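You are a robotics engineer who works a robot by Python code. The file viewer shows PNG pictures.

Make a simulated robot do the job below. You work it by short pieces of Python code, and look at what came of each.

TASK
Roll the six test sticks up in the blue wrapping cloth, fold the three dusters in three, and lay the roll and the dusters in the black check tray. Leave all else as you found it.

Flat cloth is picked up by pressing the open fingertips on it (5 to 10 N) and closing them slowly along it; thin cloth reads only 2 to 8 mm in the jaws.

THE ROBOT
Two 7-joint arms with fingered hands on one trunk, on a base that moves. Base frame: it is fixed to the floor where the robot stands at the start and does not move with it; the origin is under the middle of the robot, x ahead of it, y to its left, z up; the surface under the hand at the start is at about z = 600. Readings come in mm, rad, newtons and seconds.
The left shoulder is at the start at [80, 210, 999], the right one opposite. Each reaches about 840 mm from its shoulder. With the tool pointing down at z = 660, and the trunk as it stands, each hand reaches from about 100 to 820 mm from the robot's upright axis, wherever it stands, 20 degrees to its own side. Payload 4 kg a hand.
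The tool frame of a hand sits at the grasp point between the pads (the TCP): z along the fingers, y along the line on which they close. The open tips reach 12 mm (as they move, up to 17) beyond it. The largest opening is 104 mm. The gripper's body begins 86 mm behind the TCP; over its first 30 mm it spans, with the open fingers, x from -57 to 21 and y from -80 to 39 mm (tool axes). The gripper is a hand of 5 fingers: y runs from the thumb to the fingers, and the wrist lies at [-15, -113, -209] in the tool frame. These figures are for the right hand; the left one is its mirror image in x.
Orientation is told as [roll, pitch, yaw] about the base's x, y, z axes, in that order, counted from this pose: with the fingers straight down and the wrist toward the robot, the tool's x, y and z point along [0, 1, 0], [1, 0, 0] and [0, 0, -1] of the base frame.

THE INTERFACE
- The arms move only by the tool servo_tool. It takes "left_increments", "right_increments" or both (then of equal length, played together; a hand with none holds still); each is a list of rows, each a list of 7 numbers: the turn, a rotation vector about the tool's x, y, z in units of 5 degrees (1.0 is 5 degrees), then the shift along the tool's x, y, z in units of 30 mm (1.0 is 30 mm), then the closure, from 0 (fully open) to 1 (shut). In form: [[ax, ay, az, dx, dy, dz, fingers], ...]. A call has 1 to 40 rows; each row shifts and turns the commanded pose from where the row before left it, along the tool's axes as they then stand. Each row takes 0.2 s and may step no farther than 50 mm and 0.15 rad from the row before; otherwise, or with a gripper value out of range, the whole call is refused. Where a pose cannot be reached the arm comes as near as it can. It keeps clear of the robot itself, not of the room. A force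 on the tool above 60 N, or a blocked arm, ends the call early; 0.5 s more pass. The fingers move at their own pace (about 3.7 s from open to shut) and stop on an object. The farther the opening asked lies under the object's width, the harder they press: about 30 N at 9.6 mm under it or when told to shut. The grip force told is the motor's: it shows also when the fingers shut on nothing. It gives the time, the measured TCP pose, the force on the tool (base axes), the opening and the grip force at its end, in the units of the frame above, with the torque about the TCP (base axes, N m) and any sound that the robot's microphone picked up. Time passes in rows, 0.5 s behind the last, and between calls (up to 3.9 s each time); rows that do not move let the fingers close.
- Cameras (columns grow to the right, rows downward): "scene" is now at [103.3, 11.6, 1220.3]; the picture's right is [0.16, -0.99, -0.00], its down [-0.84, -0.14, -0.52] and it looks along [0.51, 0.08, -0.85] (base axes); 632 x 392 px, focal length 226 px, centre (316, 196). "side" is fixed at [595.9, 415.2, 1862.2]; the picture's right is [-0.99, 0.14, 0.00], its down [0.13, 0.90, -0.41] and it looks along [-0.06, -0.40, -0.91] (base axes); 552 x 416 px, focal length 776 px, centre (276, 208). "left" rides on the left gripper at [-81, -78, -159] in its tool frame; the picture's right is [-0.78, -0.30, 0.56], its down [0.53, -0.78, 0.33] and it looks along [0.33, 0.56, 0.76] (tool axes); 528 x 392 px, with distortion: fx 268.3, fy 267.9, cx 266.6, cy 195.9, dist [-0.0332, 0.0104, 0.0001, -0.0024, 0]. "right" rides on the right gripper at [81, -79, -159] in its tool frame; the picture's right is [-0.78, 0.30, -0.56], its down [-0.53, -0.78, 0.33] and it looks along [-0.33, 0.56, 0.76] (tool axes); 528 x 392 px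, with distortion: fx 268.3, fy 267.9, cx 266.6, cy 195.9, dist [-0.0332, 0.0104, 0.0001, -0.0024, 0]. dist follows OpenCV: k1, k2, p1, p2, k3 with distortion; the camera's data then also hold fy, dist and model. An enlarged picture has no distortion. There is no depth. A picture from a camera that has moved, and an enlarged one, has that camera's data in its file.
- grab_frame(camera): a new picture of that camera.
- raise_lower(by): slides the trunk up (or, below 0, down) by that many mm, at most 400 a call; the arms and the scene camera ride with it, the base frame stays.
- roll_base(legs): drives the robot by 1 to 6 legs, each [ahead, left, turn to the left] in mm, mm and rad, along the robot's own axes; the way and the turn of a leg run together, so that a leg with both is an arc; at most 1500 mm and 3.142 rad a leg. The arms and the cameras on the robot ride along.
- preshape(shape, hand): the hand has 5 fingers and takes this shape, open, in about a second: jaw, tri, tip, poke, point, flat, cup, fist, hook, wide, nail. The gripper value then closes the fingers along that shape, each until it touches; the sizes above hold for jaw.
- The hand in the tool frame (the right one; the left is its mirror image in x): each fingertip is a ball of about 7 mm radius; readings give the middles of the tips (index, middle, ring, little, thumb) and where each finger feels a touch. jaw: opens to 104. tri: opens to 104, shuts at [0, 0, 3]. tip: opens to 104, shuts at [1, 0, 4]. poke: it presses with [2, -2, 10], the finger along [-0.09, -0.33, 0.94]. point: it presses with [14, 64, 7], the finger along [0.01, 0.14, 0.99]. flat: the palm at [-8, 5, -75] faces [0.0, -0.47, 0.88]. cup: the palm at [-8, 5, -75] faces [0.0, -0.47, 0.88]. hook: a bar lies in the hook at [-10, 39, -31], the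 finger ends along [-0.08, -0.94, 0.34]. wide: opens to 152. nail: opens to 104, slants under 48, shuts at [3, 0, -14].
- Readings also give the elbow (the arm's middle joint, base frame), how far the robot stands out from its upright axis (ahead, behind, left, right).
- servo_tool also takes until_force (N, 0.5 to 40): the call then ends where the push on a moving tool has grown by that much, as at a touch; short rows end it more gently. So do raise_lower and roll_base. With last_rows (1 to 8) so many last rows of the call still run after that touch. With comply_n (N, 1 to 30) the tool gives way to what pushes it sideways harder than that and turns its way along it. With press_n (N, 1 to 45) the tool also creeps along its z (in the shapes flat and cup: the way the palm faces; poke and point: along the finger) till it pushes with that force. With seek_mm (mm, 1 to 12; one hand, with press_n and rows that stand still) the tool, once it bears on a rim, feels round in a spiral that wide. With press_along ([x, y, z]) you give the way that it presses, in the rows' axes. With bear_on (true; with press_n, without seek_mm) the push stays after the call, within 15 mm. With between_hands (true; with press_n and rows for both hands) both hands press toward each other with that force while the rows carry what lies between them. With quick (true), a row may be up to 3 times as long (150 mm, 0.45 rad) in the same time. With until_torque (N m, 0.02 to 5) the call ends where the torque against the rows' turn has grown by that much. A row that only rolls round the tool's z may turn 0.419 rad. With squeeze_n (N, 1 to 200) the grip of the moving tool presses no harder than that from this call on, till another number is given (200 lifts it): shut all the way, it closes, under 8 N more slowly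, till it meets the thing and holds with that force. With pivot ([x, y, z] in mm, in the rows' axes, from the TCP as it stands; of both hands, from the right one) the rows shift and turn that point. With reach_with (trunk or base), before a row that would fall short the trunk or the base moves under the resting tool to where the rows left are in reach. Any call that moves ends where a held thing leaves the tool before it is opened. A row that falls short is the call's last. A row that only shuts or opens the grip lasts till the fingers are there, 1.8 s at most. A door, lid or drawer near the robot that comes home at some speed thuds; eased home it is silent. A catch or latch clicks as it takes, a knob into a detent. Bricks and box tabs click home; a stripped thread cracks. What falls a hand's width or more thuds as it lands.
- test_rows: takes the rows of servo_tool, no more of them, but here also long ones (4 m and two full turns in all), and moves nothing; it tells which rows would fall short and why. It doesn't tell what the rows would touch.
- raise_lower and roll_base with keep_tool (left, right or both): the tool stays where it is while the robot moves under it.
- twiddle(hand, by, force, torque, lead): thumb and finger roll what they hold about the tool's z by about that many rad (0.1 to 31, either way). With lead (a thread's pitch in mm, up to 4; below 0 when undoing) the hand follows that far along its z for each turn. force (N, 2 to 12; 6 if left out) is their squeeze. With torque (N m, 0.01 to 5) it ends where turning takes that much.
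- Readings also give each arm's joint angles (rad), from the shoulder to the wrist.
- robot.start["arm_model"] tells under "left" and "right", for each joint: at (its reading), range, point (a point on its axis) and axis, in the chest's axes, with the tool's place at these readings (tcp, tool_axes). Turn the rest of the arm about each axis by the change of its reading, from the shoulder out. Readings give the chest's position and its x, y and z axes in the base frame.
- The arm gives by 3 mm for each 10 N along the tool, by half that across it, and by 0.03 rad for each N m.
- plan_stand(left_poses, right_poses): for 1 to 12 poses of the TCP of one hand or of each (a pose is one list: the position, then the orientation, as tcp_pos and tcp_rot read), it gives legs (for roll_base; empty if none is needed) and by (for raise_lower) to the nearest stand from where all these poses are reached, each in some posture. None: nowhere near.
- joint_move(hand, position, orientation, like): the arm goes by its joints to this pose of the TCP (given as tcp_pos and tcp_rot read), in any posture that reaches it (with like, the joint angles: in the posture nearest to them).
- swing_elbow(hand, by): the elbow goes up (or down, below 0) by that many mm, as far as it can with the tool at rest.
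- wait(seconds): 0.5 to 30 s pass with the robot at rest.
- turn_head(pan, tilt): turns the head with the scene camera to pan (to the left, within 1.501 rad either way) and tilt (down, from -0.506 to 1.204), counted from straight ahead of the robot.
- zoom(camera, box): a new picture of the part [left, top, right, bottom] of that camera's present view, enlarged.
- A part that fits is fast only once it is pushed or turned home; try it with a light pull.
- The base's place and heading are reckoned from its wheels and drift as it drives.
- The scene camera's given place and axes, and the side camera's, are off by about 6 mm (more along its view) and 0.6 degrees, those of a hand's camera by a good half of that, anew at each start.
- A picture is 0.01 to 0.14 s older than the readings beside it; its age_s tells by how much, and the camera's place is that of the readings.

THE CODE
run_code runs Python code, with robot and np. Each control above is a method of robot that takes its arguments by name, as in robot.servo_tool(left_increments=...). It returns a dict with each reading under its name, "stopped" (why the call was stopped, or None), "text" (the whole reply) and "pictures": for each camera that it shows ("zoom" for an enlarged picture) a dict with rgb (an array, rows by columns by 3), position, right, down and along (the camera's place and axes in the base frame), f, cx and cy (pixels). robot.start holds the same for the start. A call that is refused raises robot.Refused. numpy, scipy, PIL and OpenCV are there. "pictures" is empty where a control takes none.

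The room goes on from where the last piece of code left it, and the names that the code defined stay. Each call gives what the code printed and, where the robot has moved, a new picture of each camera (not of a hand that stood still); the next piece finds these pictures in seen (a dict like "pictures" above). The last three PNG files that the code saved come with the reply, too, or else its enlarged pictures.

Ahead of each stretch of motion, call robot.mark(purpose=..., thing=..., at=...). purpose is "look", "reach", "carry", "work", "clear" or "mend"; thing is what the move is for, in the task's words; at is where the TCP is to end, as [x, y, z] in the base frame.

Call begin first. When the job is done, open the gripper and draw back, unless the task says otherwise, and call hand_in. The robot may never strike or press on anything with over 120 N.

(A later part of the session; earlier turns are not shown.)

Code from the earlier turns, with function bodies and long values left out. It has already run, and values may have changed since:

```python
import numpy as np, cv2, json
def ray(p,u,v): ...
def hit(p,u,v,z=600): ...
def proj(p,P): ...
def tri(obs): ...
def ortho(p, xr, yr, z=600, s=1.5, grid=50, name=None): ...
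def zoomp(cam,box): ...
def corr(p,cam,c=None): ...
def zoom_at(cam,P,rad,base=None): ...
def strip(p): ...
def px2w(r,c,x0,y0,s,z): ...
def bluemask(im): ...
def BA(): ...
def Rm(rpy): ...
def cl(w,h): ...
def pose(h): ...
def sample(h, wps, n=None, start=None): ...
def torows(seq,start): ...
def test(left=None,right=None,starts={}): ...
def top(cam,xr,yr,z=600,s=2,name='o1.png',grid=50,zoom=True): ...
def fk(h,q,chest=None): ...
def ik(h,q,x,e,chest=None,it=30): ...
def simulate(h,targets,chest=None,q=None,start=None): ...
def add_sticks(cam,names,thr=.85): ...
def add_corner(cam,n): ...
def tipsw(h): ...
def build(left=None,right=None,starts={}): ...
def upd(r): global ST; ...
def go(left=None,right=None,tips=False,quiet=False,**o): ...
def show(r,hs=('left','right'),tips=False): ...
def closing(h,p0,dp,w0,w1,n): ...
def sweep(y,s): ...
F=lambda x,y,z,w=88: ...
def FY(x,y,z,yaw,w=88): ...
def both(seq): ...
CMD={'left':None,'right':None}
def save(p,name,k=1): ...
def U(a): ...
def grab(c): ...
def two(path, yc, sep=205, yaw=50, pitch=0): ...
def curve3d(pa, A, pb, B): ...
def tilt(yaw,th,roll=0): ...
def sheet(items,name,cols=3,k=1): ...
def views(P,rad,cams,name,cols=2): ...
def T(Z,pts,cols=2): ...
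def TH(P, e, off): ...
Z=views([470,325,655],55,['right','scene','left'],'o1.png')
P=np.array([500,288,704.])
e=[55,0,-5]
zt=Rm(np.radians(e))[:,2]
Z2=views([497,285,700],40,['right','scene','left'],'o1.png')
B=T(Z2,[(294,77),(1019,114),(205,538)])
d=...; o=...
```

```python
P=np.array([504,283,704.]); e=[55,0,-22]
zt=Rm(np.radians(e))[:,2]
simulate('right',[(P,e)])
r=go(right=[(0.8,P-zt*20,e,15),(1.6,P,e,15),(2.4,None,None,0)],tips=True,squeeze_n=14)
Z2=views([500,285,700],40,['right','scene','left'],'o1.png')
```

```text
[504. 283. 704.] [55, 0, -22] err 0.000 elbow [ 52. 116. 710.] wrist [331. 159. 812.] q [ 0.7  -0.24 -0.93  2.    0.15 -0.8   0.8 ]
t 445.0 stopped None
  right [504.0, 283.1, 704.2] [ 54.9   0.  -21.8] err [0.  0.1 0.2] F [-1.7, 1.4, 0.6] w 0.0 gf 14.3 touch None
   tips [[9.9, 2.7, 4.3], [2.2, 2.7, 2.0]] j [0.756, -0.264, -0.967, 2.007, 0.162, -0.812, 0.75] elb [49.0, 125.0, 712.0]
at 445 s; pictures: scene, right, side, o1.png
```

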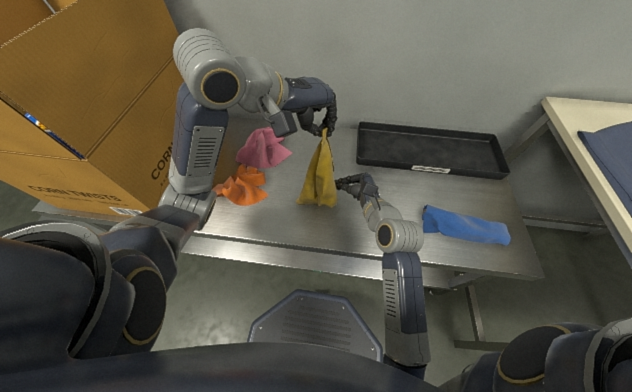

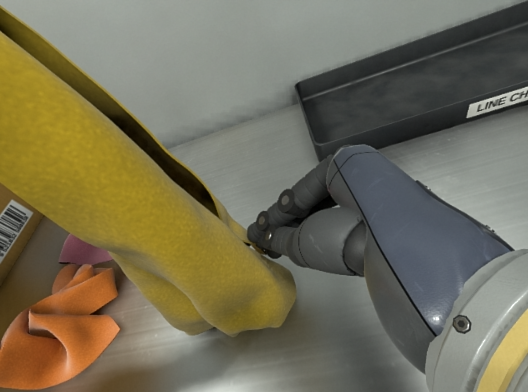

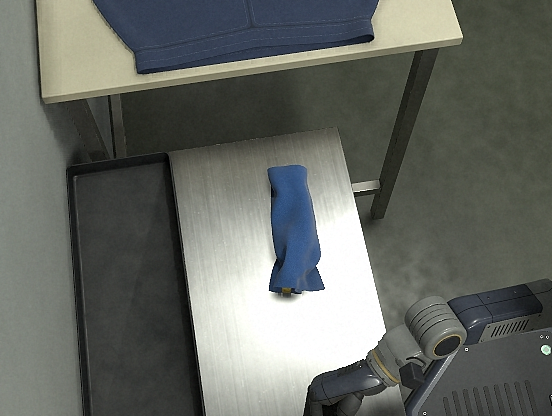

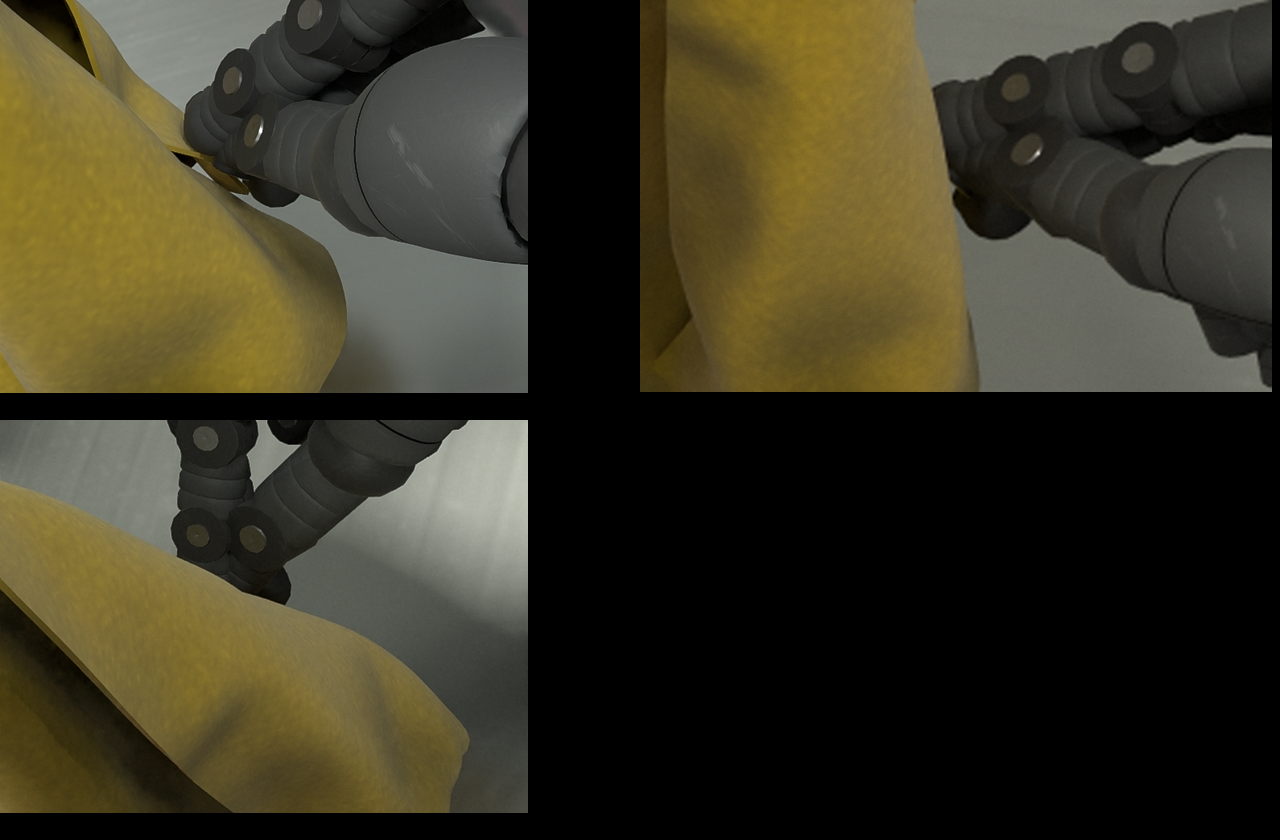

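```python
robot.mark(purpose='mend',thing='yellow duster, lay its wing on the table',at=[690,340,675])
Lw=[(0.6,None,None,0),(1.4,[530,335,850],[0,-12,-45]),(2.4,[610,338,755],[0,-10,-45]),(3.4,[690,342,675],[0,-10,-45])]
Rw=[(0.8,[497,252,722],[50,0,-15],20),(3.0,[500,175,700],[10,0,55],36)]
simulate('left',[(w[1],w[2]) for w in Lw[1:]])
r=go(Lw,Rw,tips=True)
q2=top('scene',(380,780),(150,520),z=605,s=2.5,name='o1.png')
save(zoom_at('right',[530,320,620],100),'o2.png',1.8)
```

```text
[530, 335, 850] [0, -12, -45] err 0.000 elbow [317. 589. 787.] wrist [ 431.  455. 1031.] q [ 0.39  0.84 -0.66  1.92  0.83 -1.62 -0.  ]
[610, 338, 755] [0, -10, -45] err 0.000 elbow [303. 580. 771.] wrist [516. 453. 941.] q [ 0.38  0.76 -0.71  1.56  0.77 -1.32 -0.26]
[690, 342, 675] [0, -10, -45] err 0.000 elbow [325. 564. 785.] wrist [596. 457. 861.] q [ 0.27  0.83 -0.69  1.09  0.87 -1.03 -0.51]
t 449.7 stopped None
  left [691.2, 340.2, 675.3] [ -0.1 -10.2 -44.8] err [ 1.2 -1.8  0.3] F [0.0, -1.0, 1.0] w 1.1 gf 13.7 touch None
   tips [[-8.6, 5.2, 3.8], [1.0, -3.0, 1.0]] j [0.267, 0.826, -0.679, 1.107, 0.862, -1.035, -0.504] elb [324.0, 563.0, 783.0]
  right [500.5, 175.2, 700.3] [10.1  0.1 54.7] err [0.5 0.2 0.3] F [-0.6, 0.9, 0.7] w 35.1 gf 0.0 touch None
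   tips [[9.0, 24.6, 4.7], [-0.7, -25.1, 2.8]] j [0.745, 0.639, -0.934, 1.716, 1.035, -1.56, -0.407] elb [239.0, -51.0, 750.0]
at 450 s; pictures: scene, right, left, side, o1.png, o2.png
```

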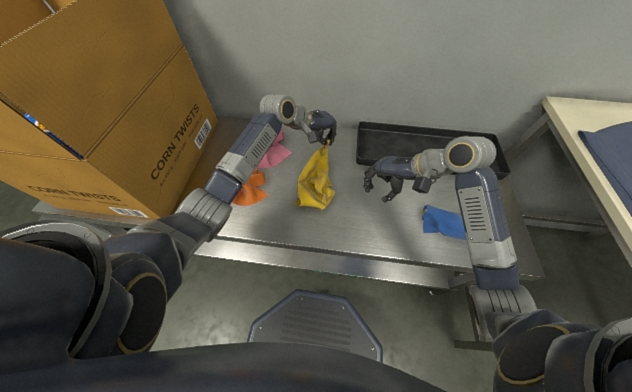

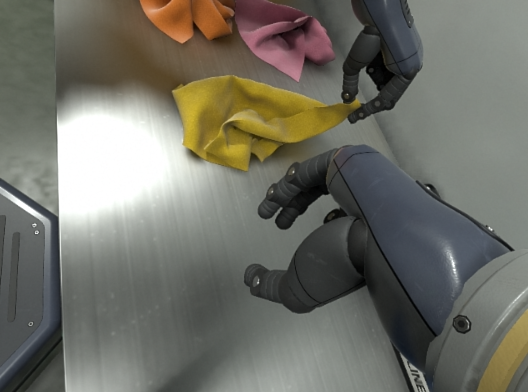

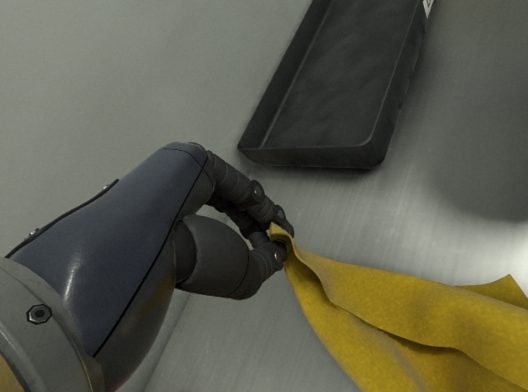

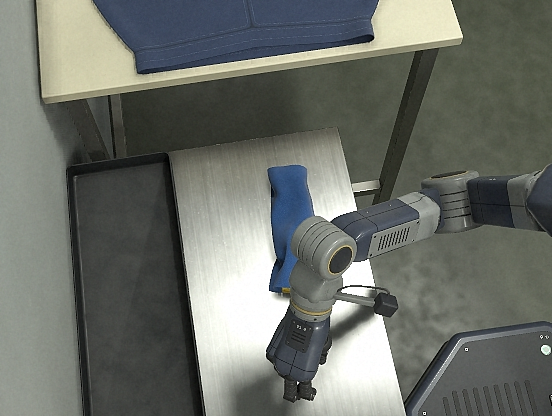

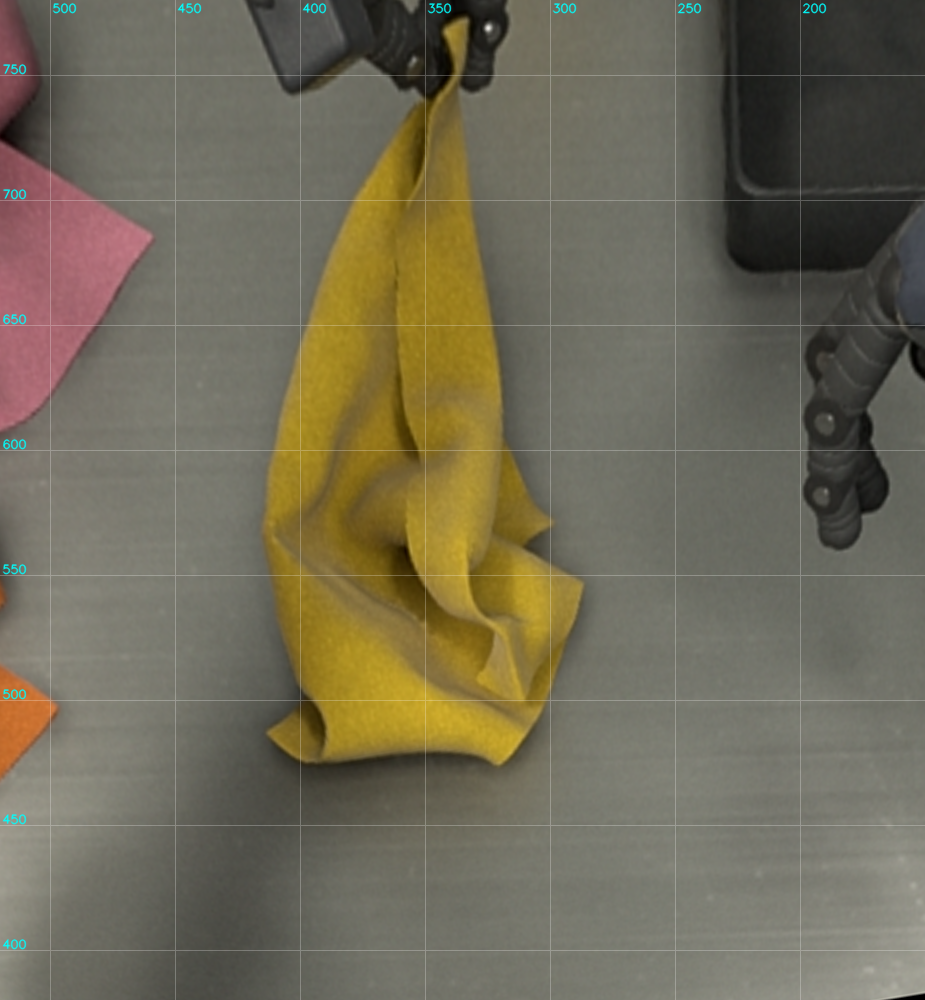

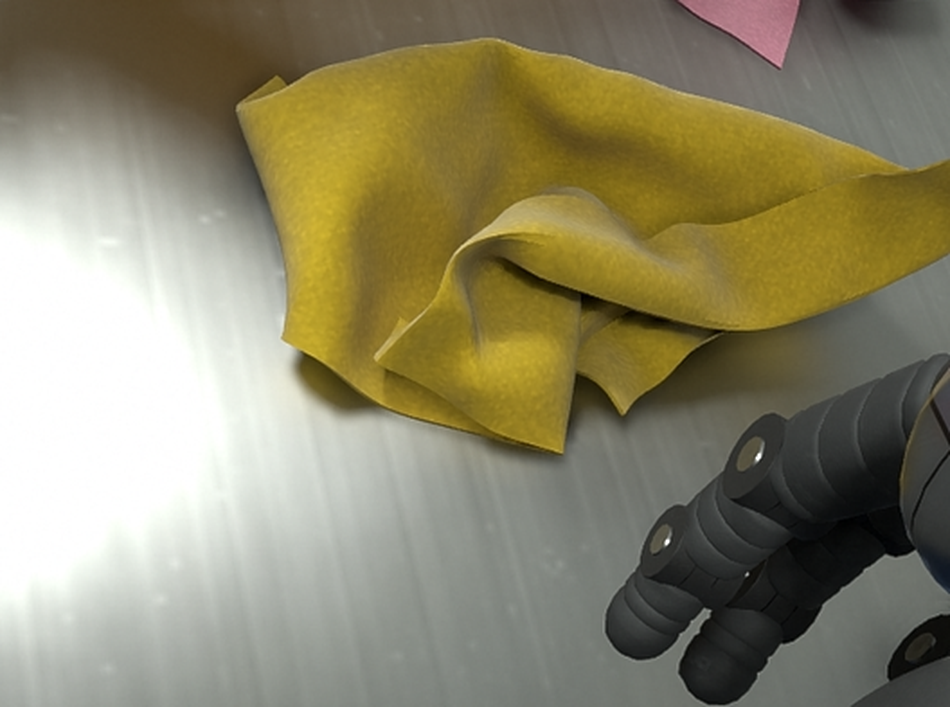

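```python
Z=views([505,320,625],40,['right','scene'],'o1.png')
```

```text
at 450 s; pictures: o1.png
```

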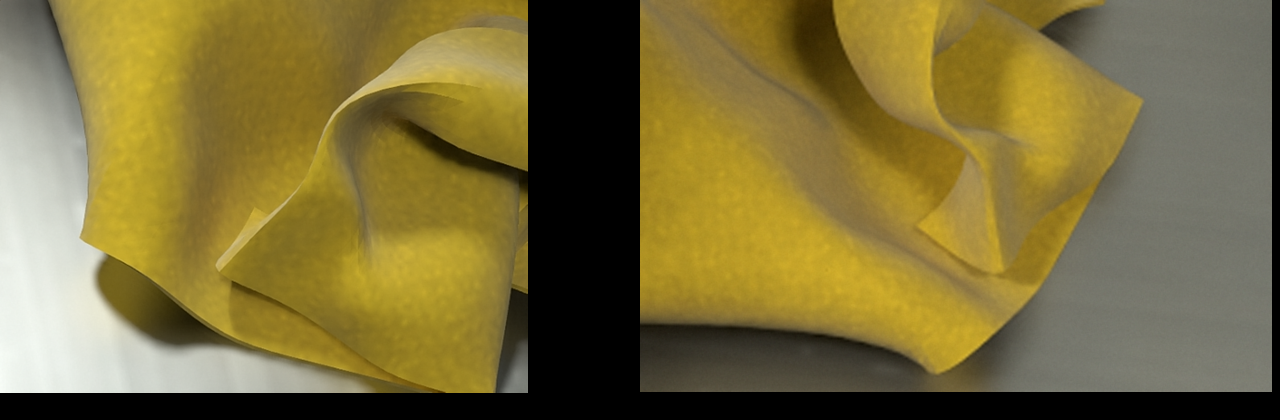

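```python
print('tip',end=' ');T(Z,[(254,208),(917,226)])
print('crest end',end=' ');T(Z,[(217,266),(1000,272)])
print('crest2',end=' ');T(Z,[(303,182),(970,150)])
print('crest3',end=' ');T(Z,[(340,110),(933,85)])
print('right fold',end=' ');T(Z,[(495,392),(1143,101)])
print('low corner',end=' ');T(Z,[(81,237),(936,374)])
print('side edge',end=' ');T(Z,[(330,333),(1070,200)])
print('dent',end=' ');T(Z,[(366,250),(1030,148)])
curve3d(Z[0],[(160,285),(230,332),(300,358)],Z[1],[(936-640,374),(990-640,335),(1040-640,280),(1080-640,215),(1143-640,101)])
```

```text
tip [507.2 330.  607.1] [0.6 0.6]
crest end [494.8 311.2 615. ] [0.7 0.7]
crest2 [510.5 320.  631.2] [1.4 1.4]
crest3 [517.2 329.  641.4] [2.3 2.3]
right fold [546.3 287.1 608.3] [1.6 1.6]
low corner [472.8 321.1 608.7] [0.8 0.8]
side edge [515.3 299.1 612. ] [0.1 0.1]
dent [519.9 308.8 624.4] [1. 1.]
[484.8 308.1 613.9] 0.01 [587.2 505.6]
[498.3 302.9 606.3] 0.0 [638.4 449.6]
[511.6 298.5 603.9] 0.05 [684.8 376. ]
at 450 s; pictures: none, as the robot has not moved
```

```python
P=np.array([507.5,317,618.]); e=[0,0,97]
Rw=[(1.4,[507,300,680],[0,0,88],28),(2.0,[P[0],P[1],645],e,28),(2.7,P,e,28)]
simulate('right',[(w[1],w[2]) for w in Rw])
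robot.mark(purpose='reach',thing='yellow duster, second corner',at=P.tolist())
r=go(right=Rw,tips=True)
Za=zoom_at('right',[505,320,620],40)
r=go(right=closing('right',P,[0,0,0],28,14,4)+[(1.6,None,None,0)],tips=True,squeeze_n=14)
sheet([Za,zoom_at('right',[505,320,620],40),zoom_at('scene',[505,320,620],40)],'o1.png',2)
```

```text
[507, 300, 680] [0, 0, 88] err 0.000 elbow [318. -12. 784.] wrist [518. 186. 889.] q [ 0.35  0.81 -1.01  1.45  1.15 -1.41 -0.77]
[np.float64(507.5), np.float64(317.0), 645] [0, 0, 97] err 0.000 elbow [326.   3. 785.] wrist [536. 206. 854.] q [ 0.27  0.82 -1.03  1.3   1.22 -1.38 -0.97]
[507.5 317.  618. ] [0, 0, 97] err 0.000 elbow [318.   5. 778.] wrist [536. 206. 827.] q [ 0.26  0.78 -1.04  1.25  1.2  -1.33 -1.03]
t 452.9 stopped None
  right [507.5, 317.5, 617.9] [ 0.  -0.1 96.7] err [ 0.   0.5 -0.1] F [-1.6, -1.5, 2.8] w 26.5 gf 0.0 touch None
   tips [[9.0, 20.7, 4.1], [-0.7, -22.3, 3.3]] j [0.265, 0.768, -1.03, 1.262, 1.187, -1.335, -1.019] elb [315.0, 6.0, 776.0]
t 456.2 stopped None
  right [507.7, 317.4, 618.1] [ 0.  -0.1 96.7] err [0.2 0.4 0.1] F [-1.6, -1.5, 2.9] w 0.0 gf 13.6 touch None
   tips [[10.8, 1.7, 4.0], [-0.5, -8.5, 4.4]] j [0.267, 0.77, -1.03, 1.264, 1.187, -1.335, -1.019] elb [315.0, 6.0, 776.0]
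at 456 s; pictures: scene, right, side, o1.png
```

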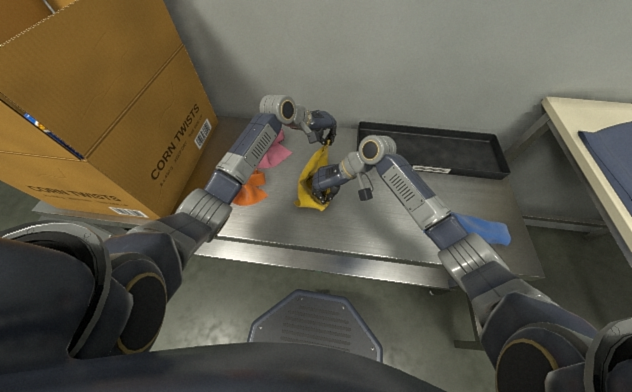

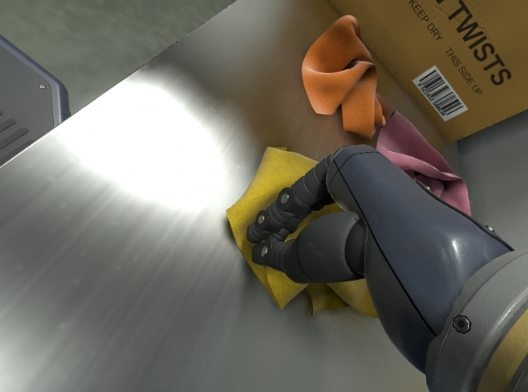

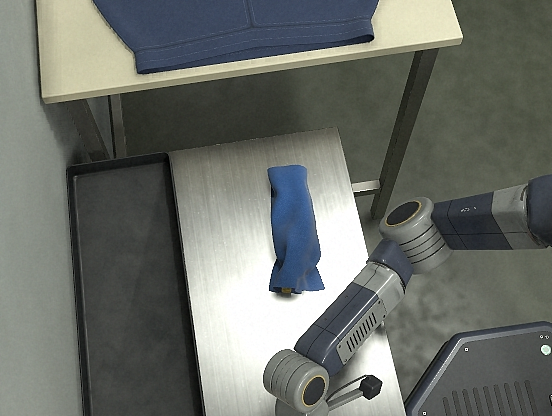

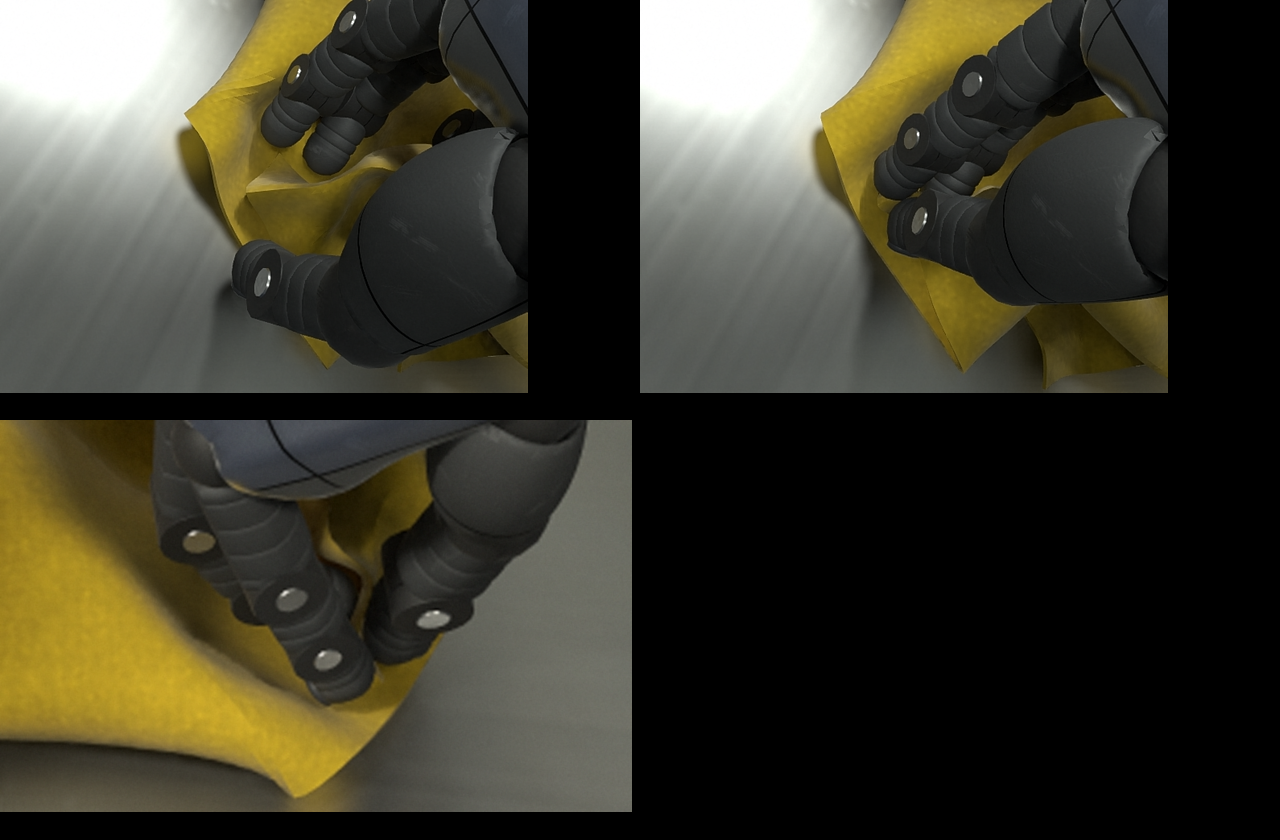

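```python
print(r['right_fingertips'])
sheet([zoom_at('right',[510,317,615],18),zoom_at('scene',[510,317,618],20)],'o1.png',2)
```

```text
[[10.8, 1.7, 4.0], [-7.6, 5.7, 6.3], [-24.5, -6.3, -64.5], [-36.8, -6.0, -69.5], [-0.5, -8.5, 4.4]]
at 456 s; pictures: o1.png
```

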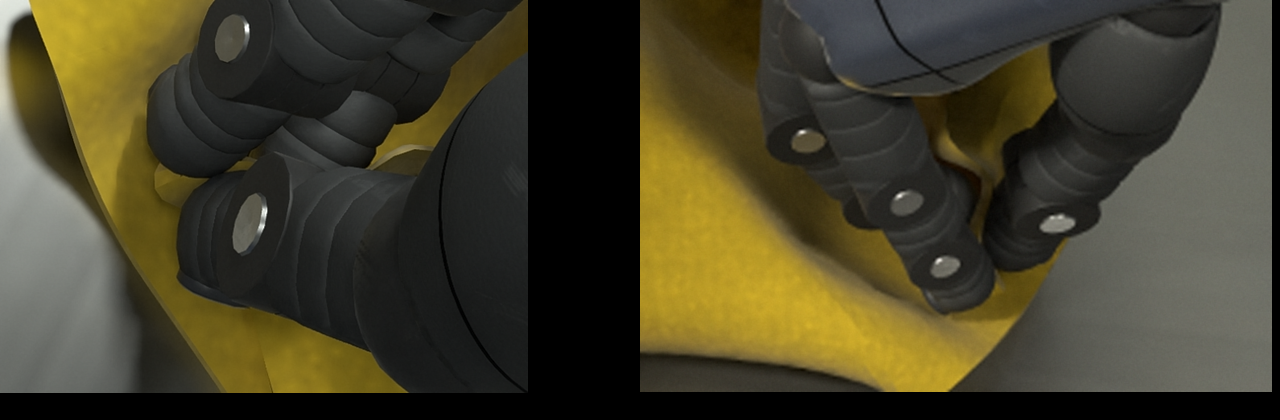

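```python
r=go(right=[(1.0,[508,314,648],None,0)],tips=True)
Z=views([510,318,625],40,['right','scene'],'o1.png')
```

```text
t 457.5 stopped None
  right [508.3, 314.6, 648.1] [ 0.  -0.1 97.1] err [0.3 0.6 0.1] F [0.1, -1.1, -3.1] w 0.0 gf 14.1 touch None
   tips [[10.8, 1.7, 4.0], [-0.5, -8.5, 4.4]] j [0.279, 0.82, -1.03, 1.312, 1.222, -1.384, -0.97] elb [325.0, -0.0, 786.0]
at 458 s; pictures: scene, right, side, o1.png
```

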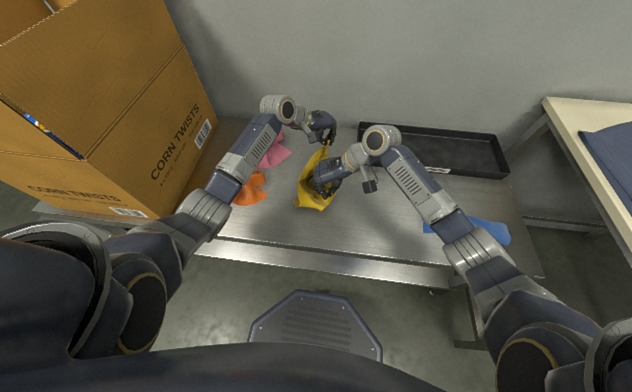

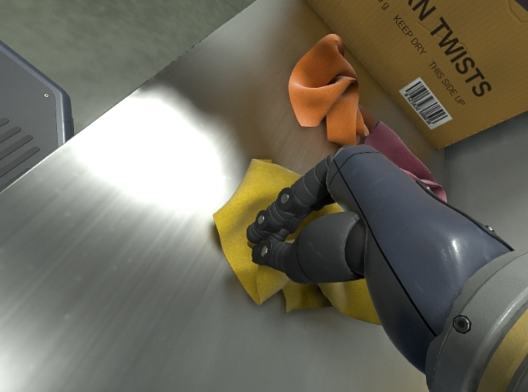

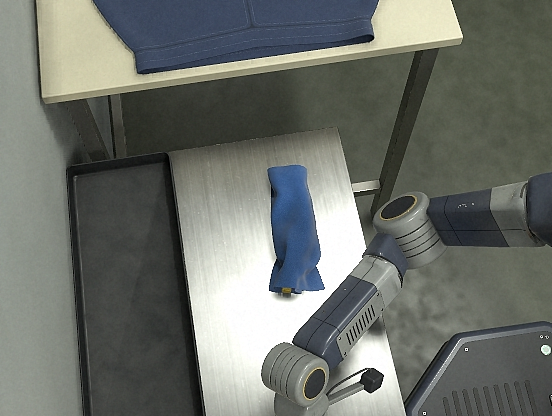

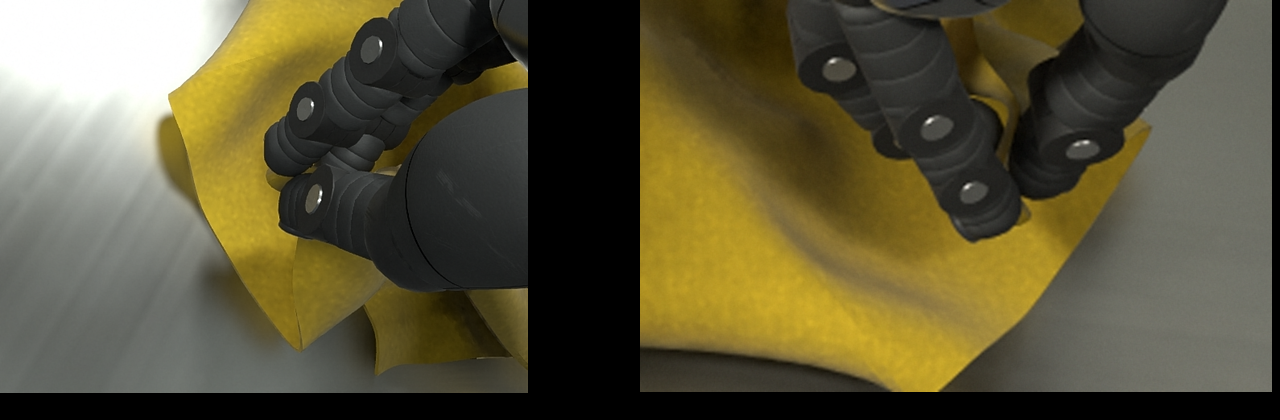

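```python
robot.mark(purpose='work',thing='yellow duster, lift by two corners',at=[530,290,862])
Lw=[(1.4,[640,385,760],[0,-8,-42],0),(3.0,[530,398,858],[0,-5,-35])]
Rw=[(1.4,[520,240,750],[0,0,95],0),(3.0,[530,183,868],[0,-10,90])]
simulate('left',[(w[1],w[2]) for w in Lw]);simulate('right',[(w[1],w[2]) for w in Rw])
r=go(Lw,Rw,tips=True)
save(zoom_at('scene',[530,290,740],170),'o1.png',1.6)
```

```text
[640, 385, 760] [0, -8, -42] err 0.000 elbow [315. 593. 786.] wrist [545. 491. 951.] q [ 0.42  0.84 -0.67  1.46  0.82 -1.35 -0.31]
[530, 398, 858] [0, -5, -35] err 0.000 elbow [325. 610. 804.] wrist [ 431.  486. 1057.] q [ 0.47  0.92 -0.62  1.92  0.82 -1.8   0.09]
[520, 240, 750] [0, 0, 95] err 0.000 elbow [338. -40. 820.] wrist [545. 128. 959.] q [ 0.43  0.97 -0.92  1.44  1.36 -1.63 -0.89]
[530, 183, 868] [0, -10, 90] err 0.000 elbow [346. -71. 856.] wrist [ 545.   35. 1054.] q [ 0.54  1.13 -0.7   1.44  1.59 -1.77 -0.81]
t 461.1 stopped None
  left [530.6, 396.4, 858.6] [ -0.3  -5.1 -35. ] err [ 0.6 -1.6  0.6] F [2.2, -3.0, 0.4] w 1.1 gf 14.0 touch None
   tips [[-8.6, 5.2, 3.8], [1.0, -3.0, 1.0]] j [0.483, 0.934, -0.634, 1.927, 0.841, -1.792, 0.108] elb [325.0, 614.0, 807.0]
  right [529.4, 184.2, 868.3] [-0.1 -9.8 90. ] err [-0.6  1.2  0.3] F [-1.8, 1.4, -0.4] w 0.0 gf 13.8 touch None
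   tips [[10.8, 1.7, 4.0], [-0.5, -8.5, 4.4]] j [0.538, 1.124, -0.696, 1.456, 1.588, -1.77, -0.798] elb [345.0, -71.0, 855.0]
at 461 s; pictures: scene, right, left, side, o1.png
```

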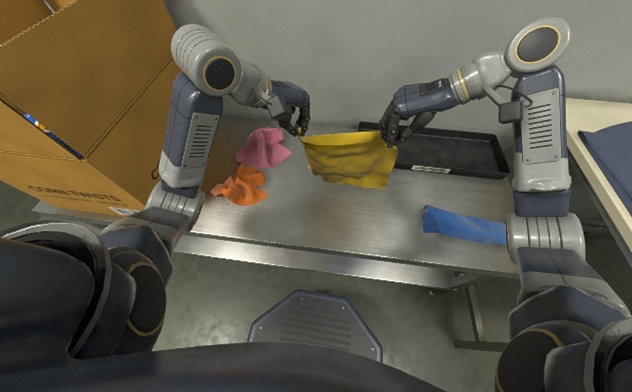

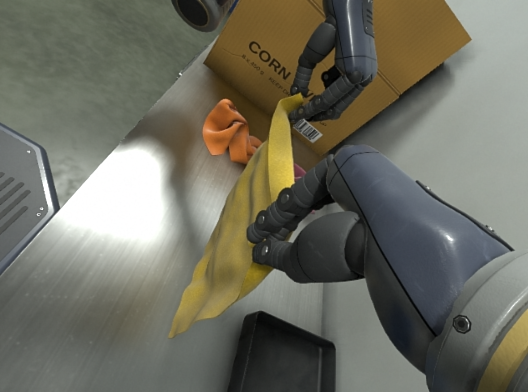

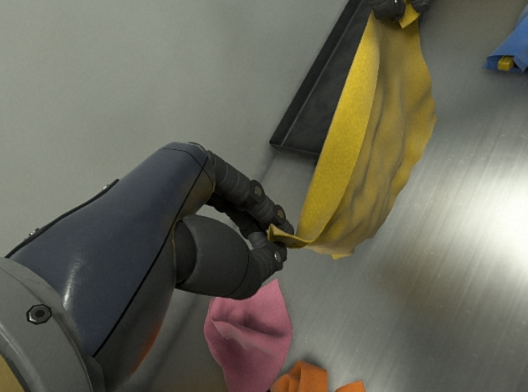

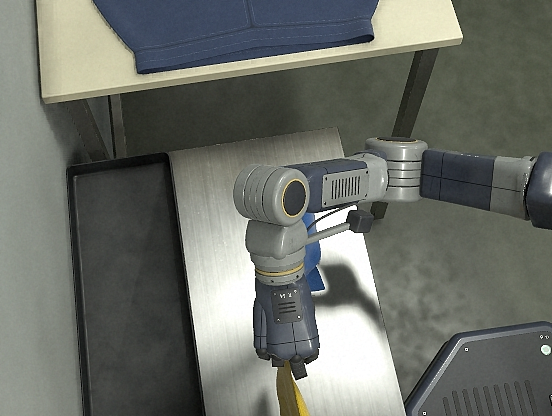

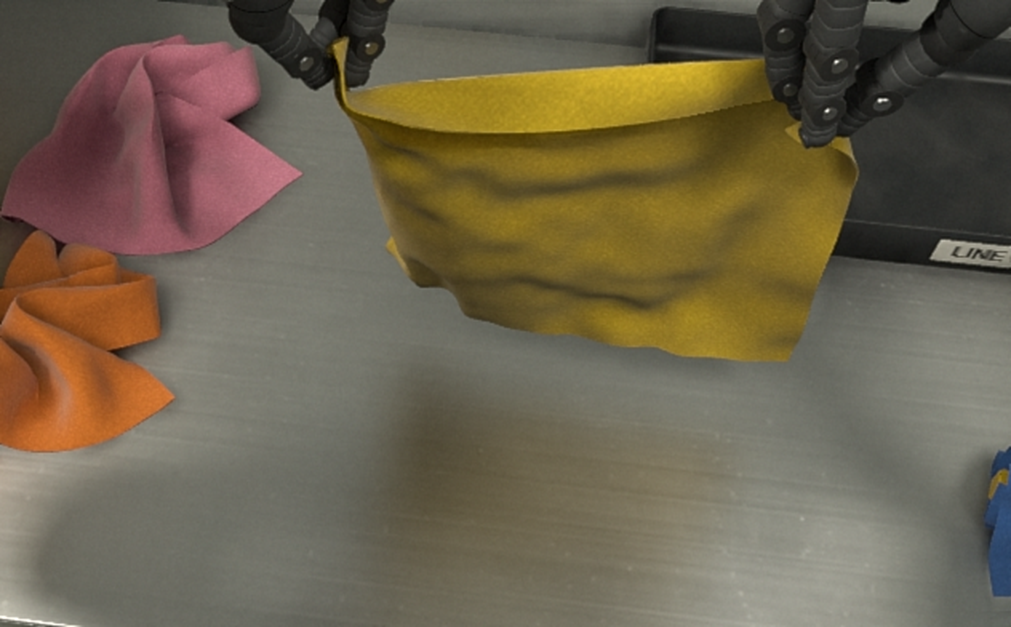

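```python
Z=views([535,290,665],135,['right','scene','left'],'o1.png')
```

```text
at 462 s; pictures: o1.png
```

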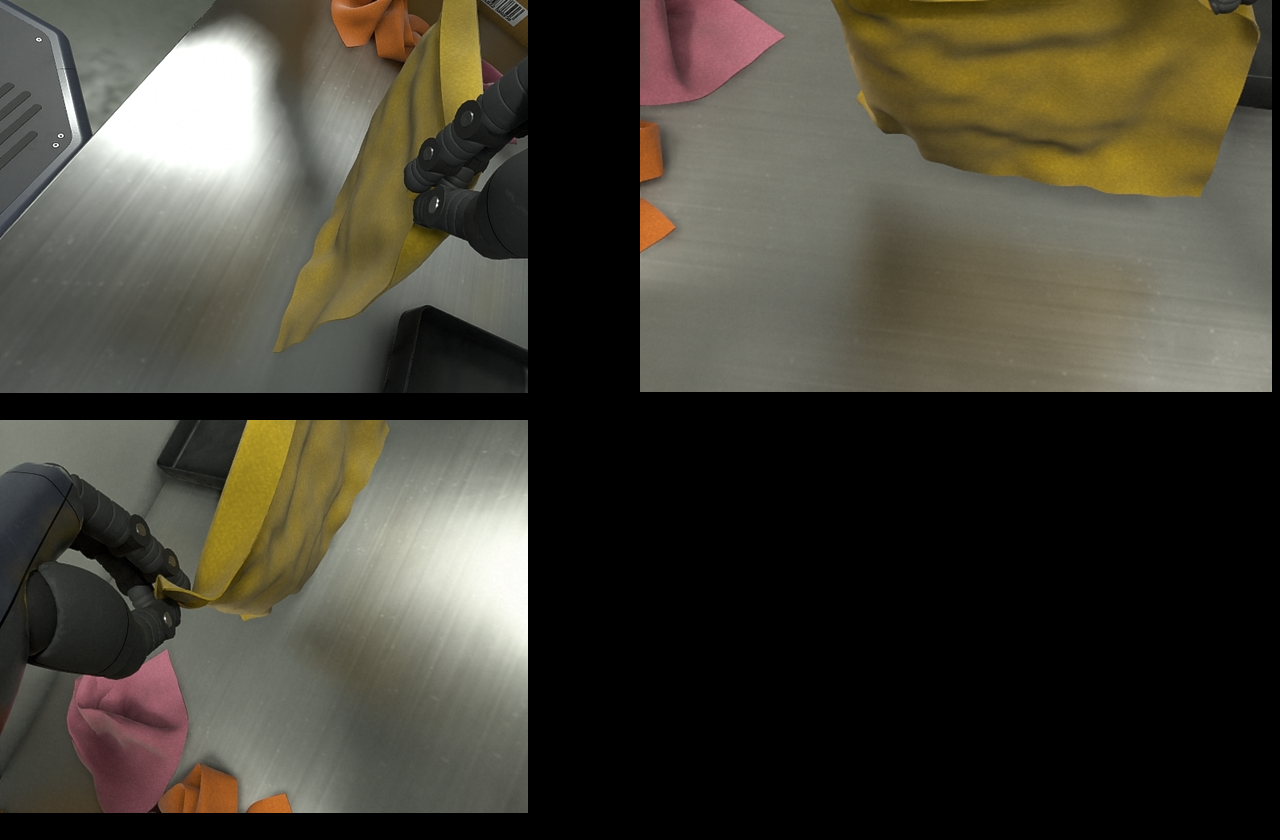

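```python
print('BR',end=' ');T(Z,[(275,351),(1202,196),(388,428)])
print('BL',end=' ');T(Z,[(857,100),(243,619)])
print('BL2',end=' ');T(Z,[(885,133),(270,614)])
print('BL3',end=' ');T(Z,[(925,160),(298,590)])
curve3d(Z[1],[(u-640,v) for u,v in [(960,167),(1000,178),(1050,186),(1100,190),(1150,195)]],Z[2],[(u,v-420) for u,v in [(298,590),(318,562),(335,535),(352,510),(357,490),(375,465),(388,428)]])
Z3=views([530,185,860],30,['right','scene','left'],'o1.png')
```

```text
BR [548.8 143.8 659.2] [1.8 1.8 0.5]
BL [582.  379.9 668.4] [0.5 0.5]
BL2 [570.2 360.2 648.9] [1.6 1.6]
BL3 [557.3 327.8 644. ] [0.8 0.8]
[554.5 303.7 644.5] 0.04 [499.2 241.6]
[554.3 275.2 638.2] 0.07 [523.2 204.8]
[548.1 241.2 645.8] 0.01 [555.2 156.8]
[553.  206.8 642.3] 0.11 [572.8 110.4]
[545.2 175.6 655.7] 0.11 [604.8  59.2]
at 462 s; pictures: o1.png
```

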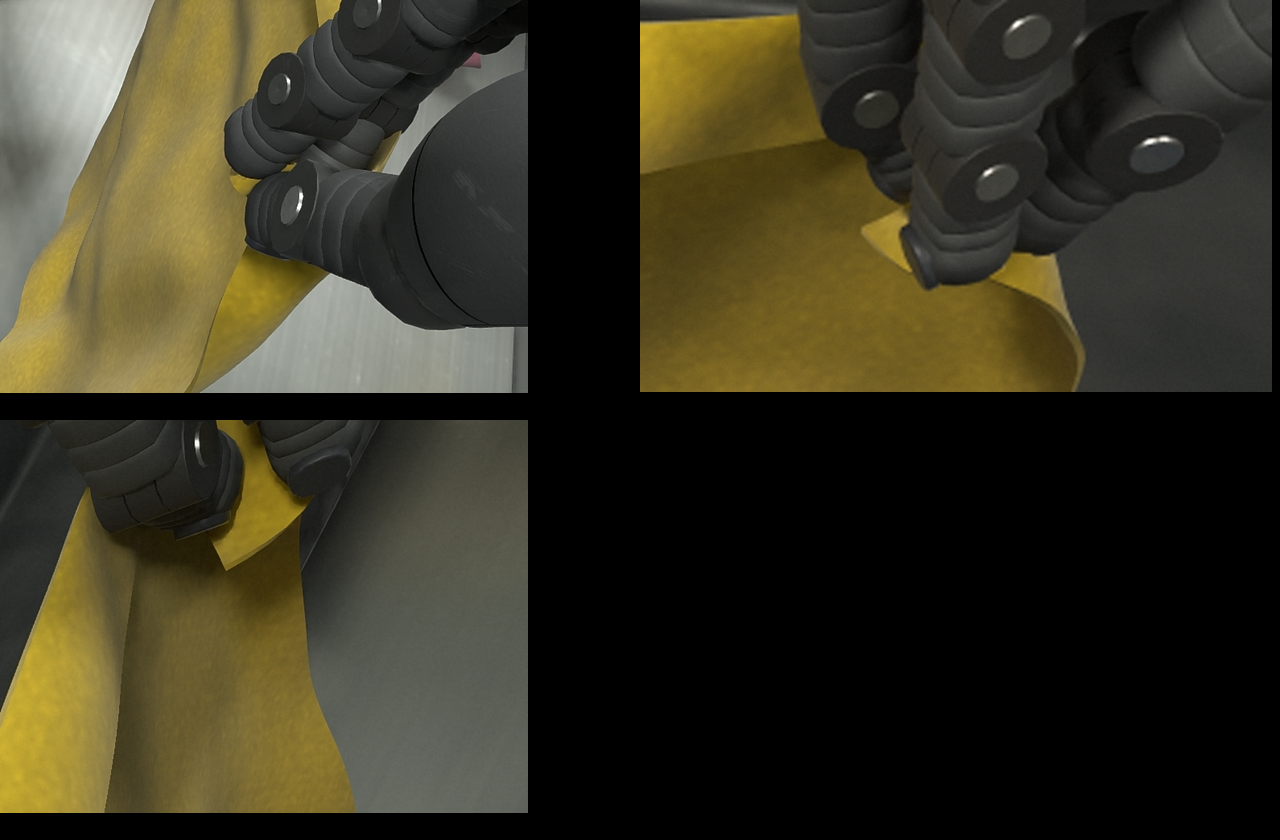

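```python
def pair(path,yl,yr,el,er,dzr=0,dxr=0):
    L=[(p[0],[p[1],yl,p[2]],el,p[3] if len(p)>3 else None) for p in path]
    R=[(p[0],[p[1]+dxr,yr,p[2]+dzr],er,p[3] if len(p)>3 else None) for p in path]
    return L,R
L,R=pair([(1.8,648,846),(2.4,628,822),(3.0,590,792),(3.8,548,745)],305,91,[0,-5,-35],[0,-10,95],dzr=6,dxr=-6)
simulate('left',[(w[1],w[2]) for w in L]);simulate('right',[(w[1],w[2]) for w in R]+[([640,91,690],[0,-10,100]),([585,91,630],[0,-10,125])])
test(L,R,CMD);
```

```text
[648, 305, 846] [0, -5, -35] err 0.000 elbow [383. 555. 854.] wrist [ 549.  393. 1045.] q [ 0.18  1.12 -0.69  1.38  0.73 -1.48  0.08]
[628, 305, 822] [0, -5, -35] err 0.000 elbow [367. 561. 831.] wrist [ 529.  393. 1021.] q [ 0.21  1.03 -0.72  1.48  0.69 -1.48  0.11]
[590, 305, 792] [0, -5, -35] err 0.000 elbow [339. 567. 799.] wrist [491. 393. 991.] q [ 0.26  0.89 -0.77  1.64  0.62 -1.49  0.15]
[548, 305, 745] [0, -5, -35] err 0.000 elbow [292. 570. 759.] wrist [449. 393. 944.] q [ 0.34  0.69 -0.87  1.79  0.51 -1.46  0.15]
[642, 91, 852] [0, -10, 95] err 0.000 elbow [388. -58. 935.] wrist [ 670.  -55. 1038.] q [ 0.43  1.41 -0.7   0.6   1.58 -1.86 -1.43]
[622, 91, 828] [0, -10, 95] err 0.000 elbow [371. -70. 903.] wrist [ 650.  -55. 1014.] q [ 0.49  1.3  -0.7   0.78  1.58 -1.85 -1.38]
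[584, 91, 798] [0, -10, 95] err 0.000 elbow [340. -84. 860.] wrist [612. -55. 984.] q [ 0.59  1.14 -0.72  1.02  1.56 -1.84 -1.31]
[542, 91, 751] [0, -10, 95] err 0.000 elbow [298. -88. 814.] wrist [570. -55. 937.] q [ 0.7   0.96 -0.77  1.23  1.51 -1.83 -1.3 ]
[640, 91, 690] [0, -10, 100] err 0.000 elbow [380. -35. 883.] wrist [680. -52. 876.] q [ 0.36  1.22 -0.77  0.37  1.51 -1.72 -1.81]
[585, 91, 630] [0, -10, 125] err 0.000 elbow [388.  -7. 877.] wrist [682. -22. 816.] q [ 0.25  1.2  -0.88  0.19  1.45 -1.87 -2.26]
every row is in reach
left fingertips at the last pose, as now bent (base frame): [[549.0, 293.0, 742.0], [556.0, 310.0, 745.0], [555.0, 330.0, 811.0], [560.0, 341.0, 816.0], [546.0, 307.0, 744.0]]
right fingertips at the last pose, as now bent (base frame): [[531.0, 93.0, 748.0], [547.0, 100.0, 747.0], [568.0, 78.0, 815.0], [580.0, 77.0, 819.0], [543.0, 84.0, 746.0]]
at 462 s; pictures: scene, side
```

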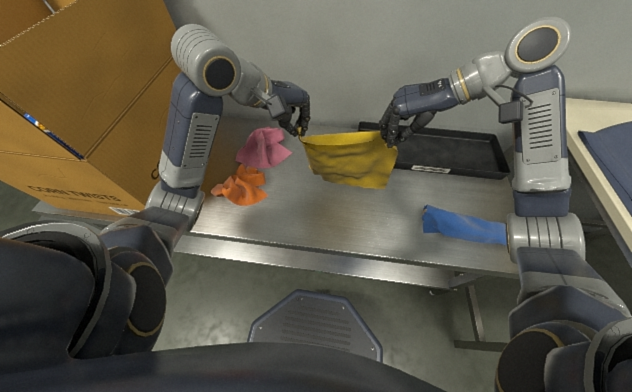

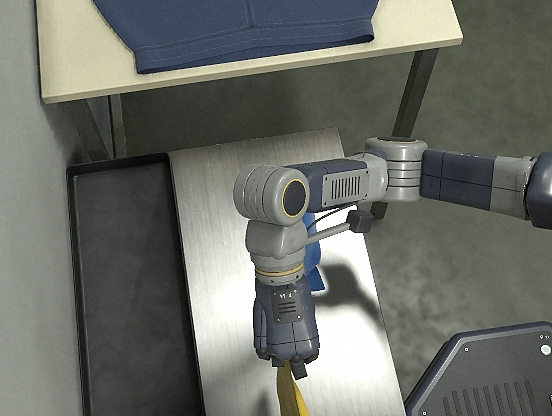

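```python
robot.mark(purpose='work',thing='yellow duster, lay the bottom third',at=[545,198,748])
r=go(L,R,tips=True)
q2=top('side',(500,700),(10,230),z=602,s=4,name='o1.png',grid=20)
save(zoom_at('left',[590,230,620],90),'o2.png',1.6)
save(zoom_at('scene',[570,180,670],140),'o3.png',1.6)
```

```text
t 466.4 stopped None
  left [549.0, 303.2, 746.0] [ -0.2  -5.1 -35.1] err [ 1.  -1.8  1. ] F [1.3, -2.0, -0.7] w 1.1 gf 14.0 touch None
   tips [[-8.6, 5.2, 3.8], [1.0, -3.0, 1.0]] j [0.332, 0.691, -0.859, 1.796, 0.51, -1.459, 0.152] elb [292.0, 569.0, 759.0]
  right [541.4, 91.2, 750.3] [  0.  -10.1  95.3] err [-0.6  0.2 -0.7] F [-0.5, -0.1, 0.8] w 0.0 gf 14.4 touch None
   tips [[10.8, 1.7, 4.0], [-0.5, -8.5, 4.4]] j [0.709, 0.956, -0.773, 1.243, 1.518, -1.829, -1.299] elb [296.0, -89.0, 813.0]
at 467 s; pictures: scene, right, left, side, o1.png, o2.png, o3.png
```

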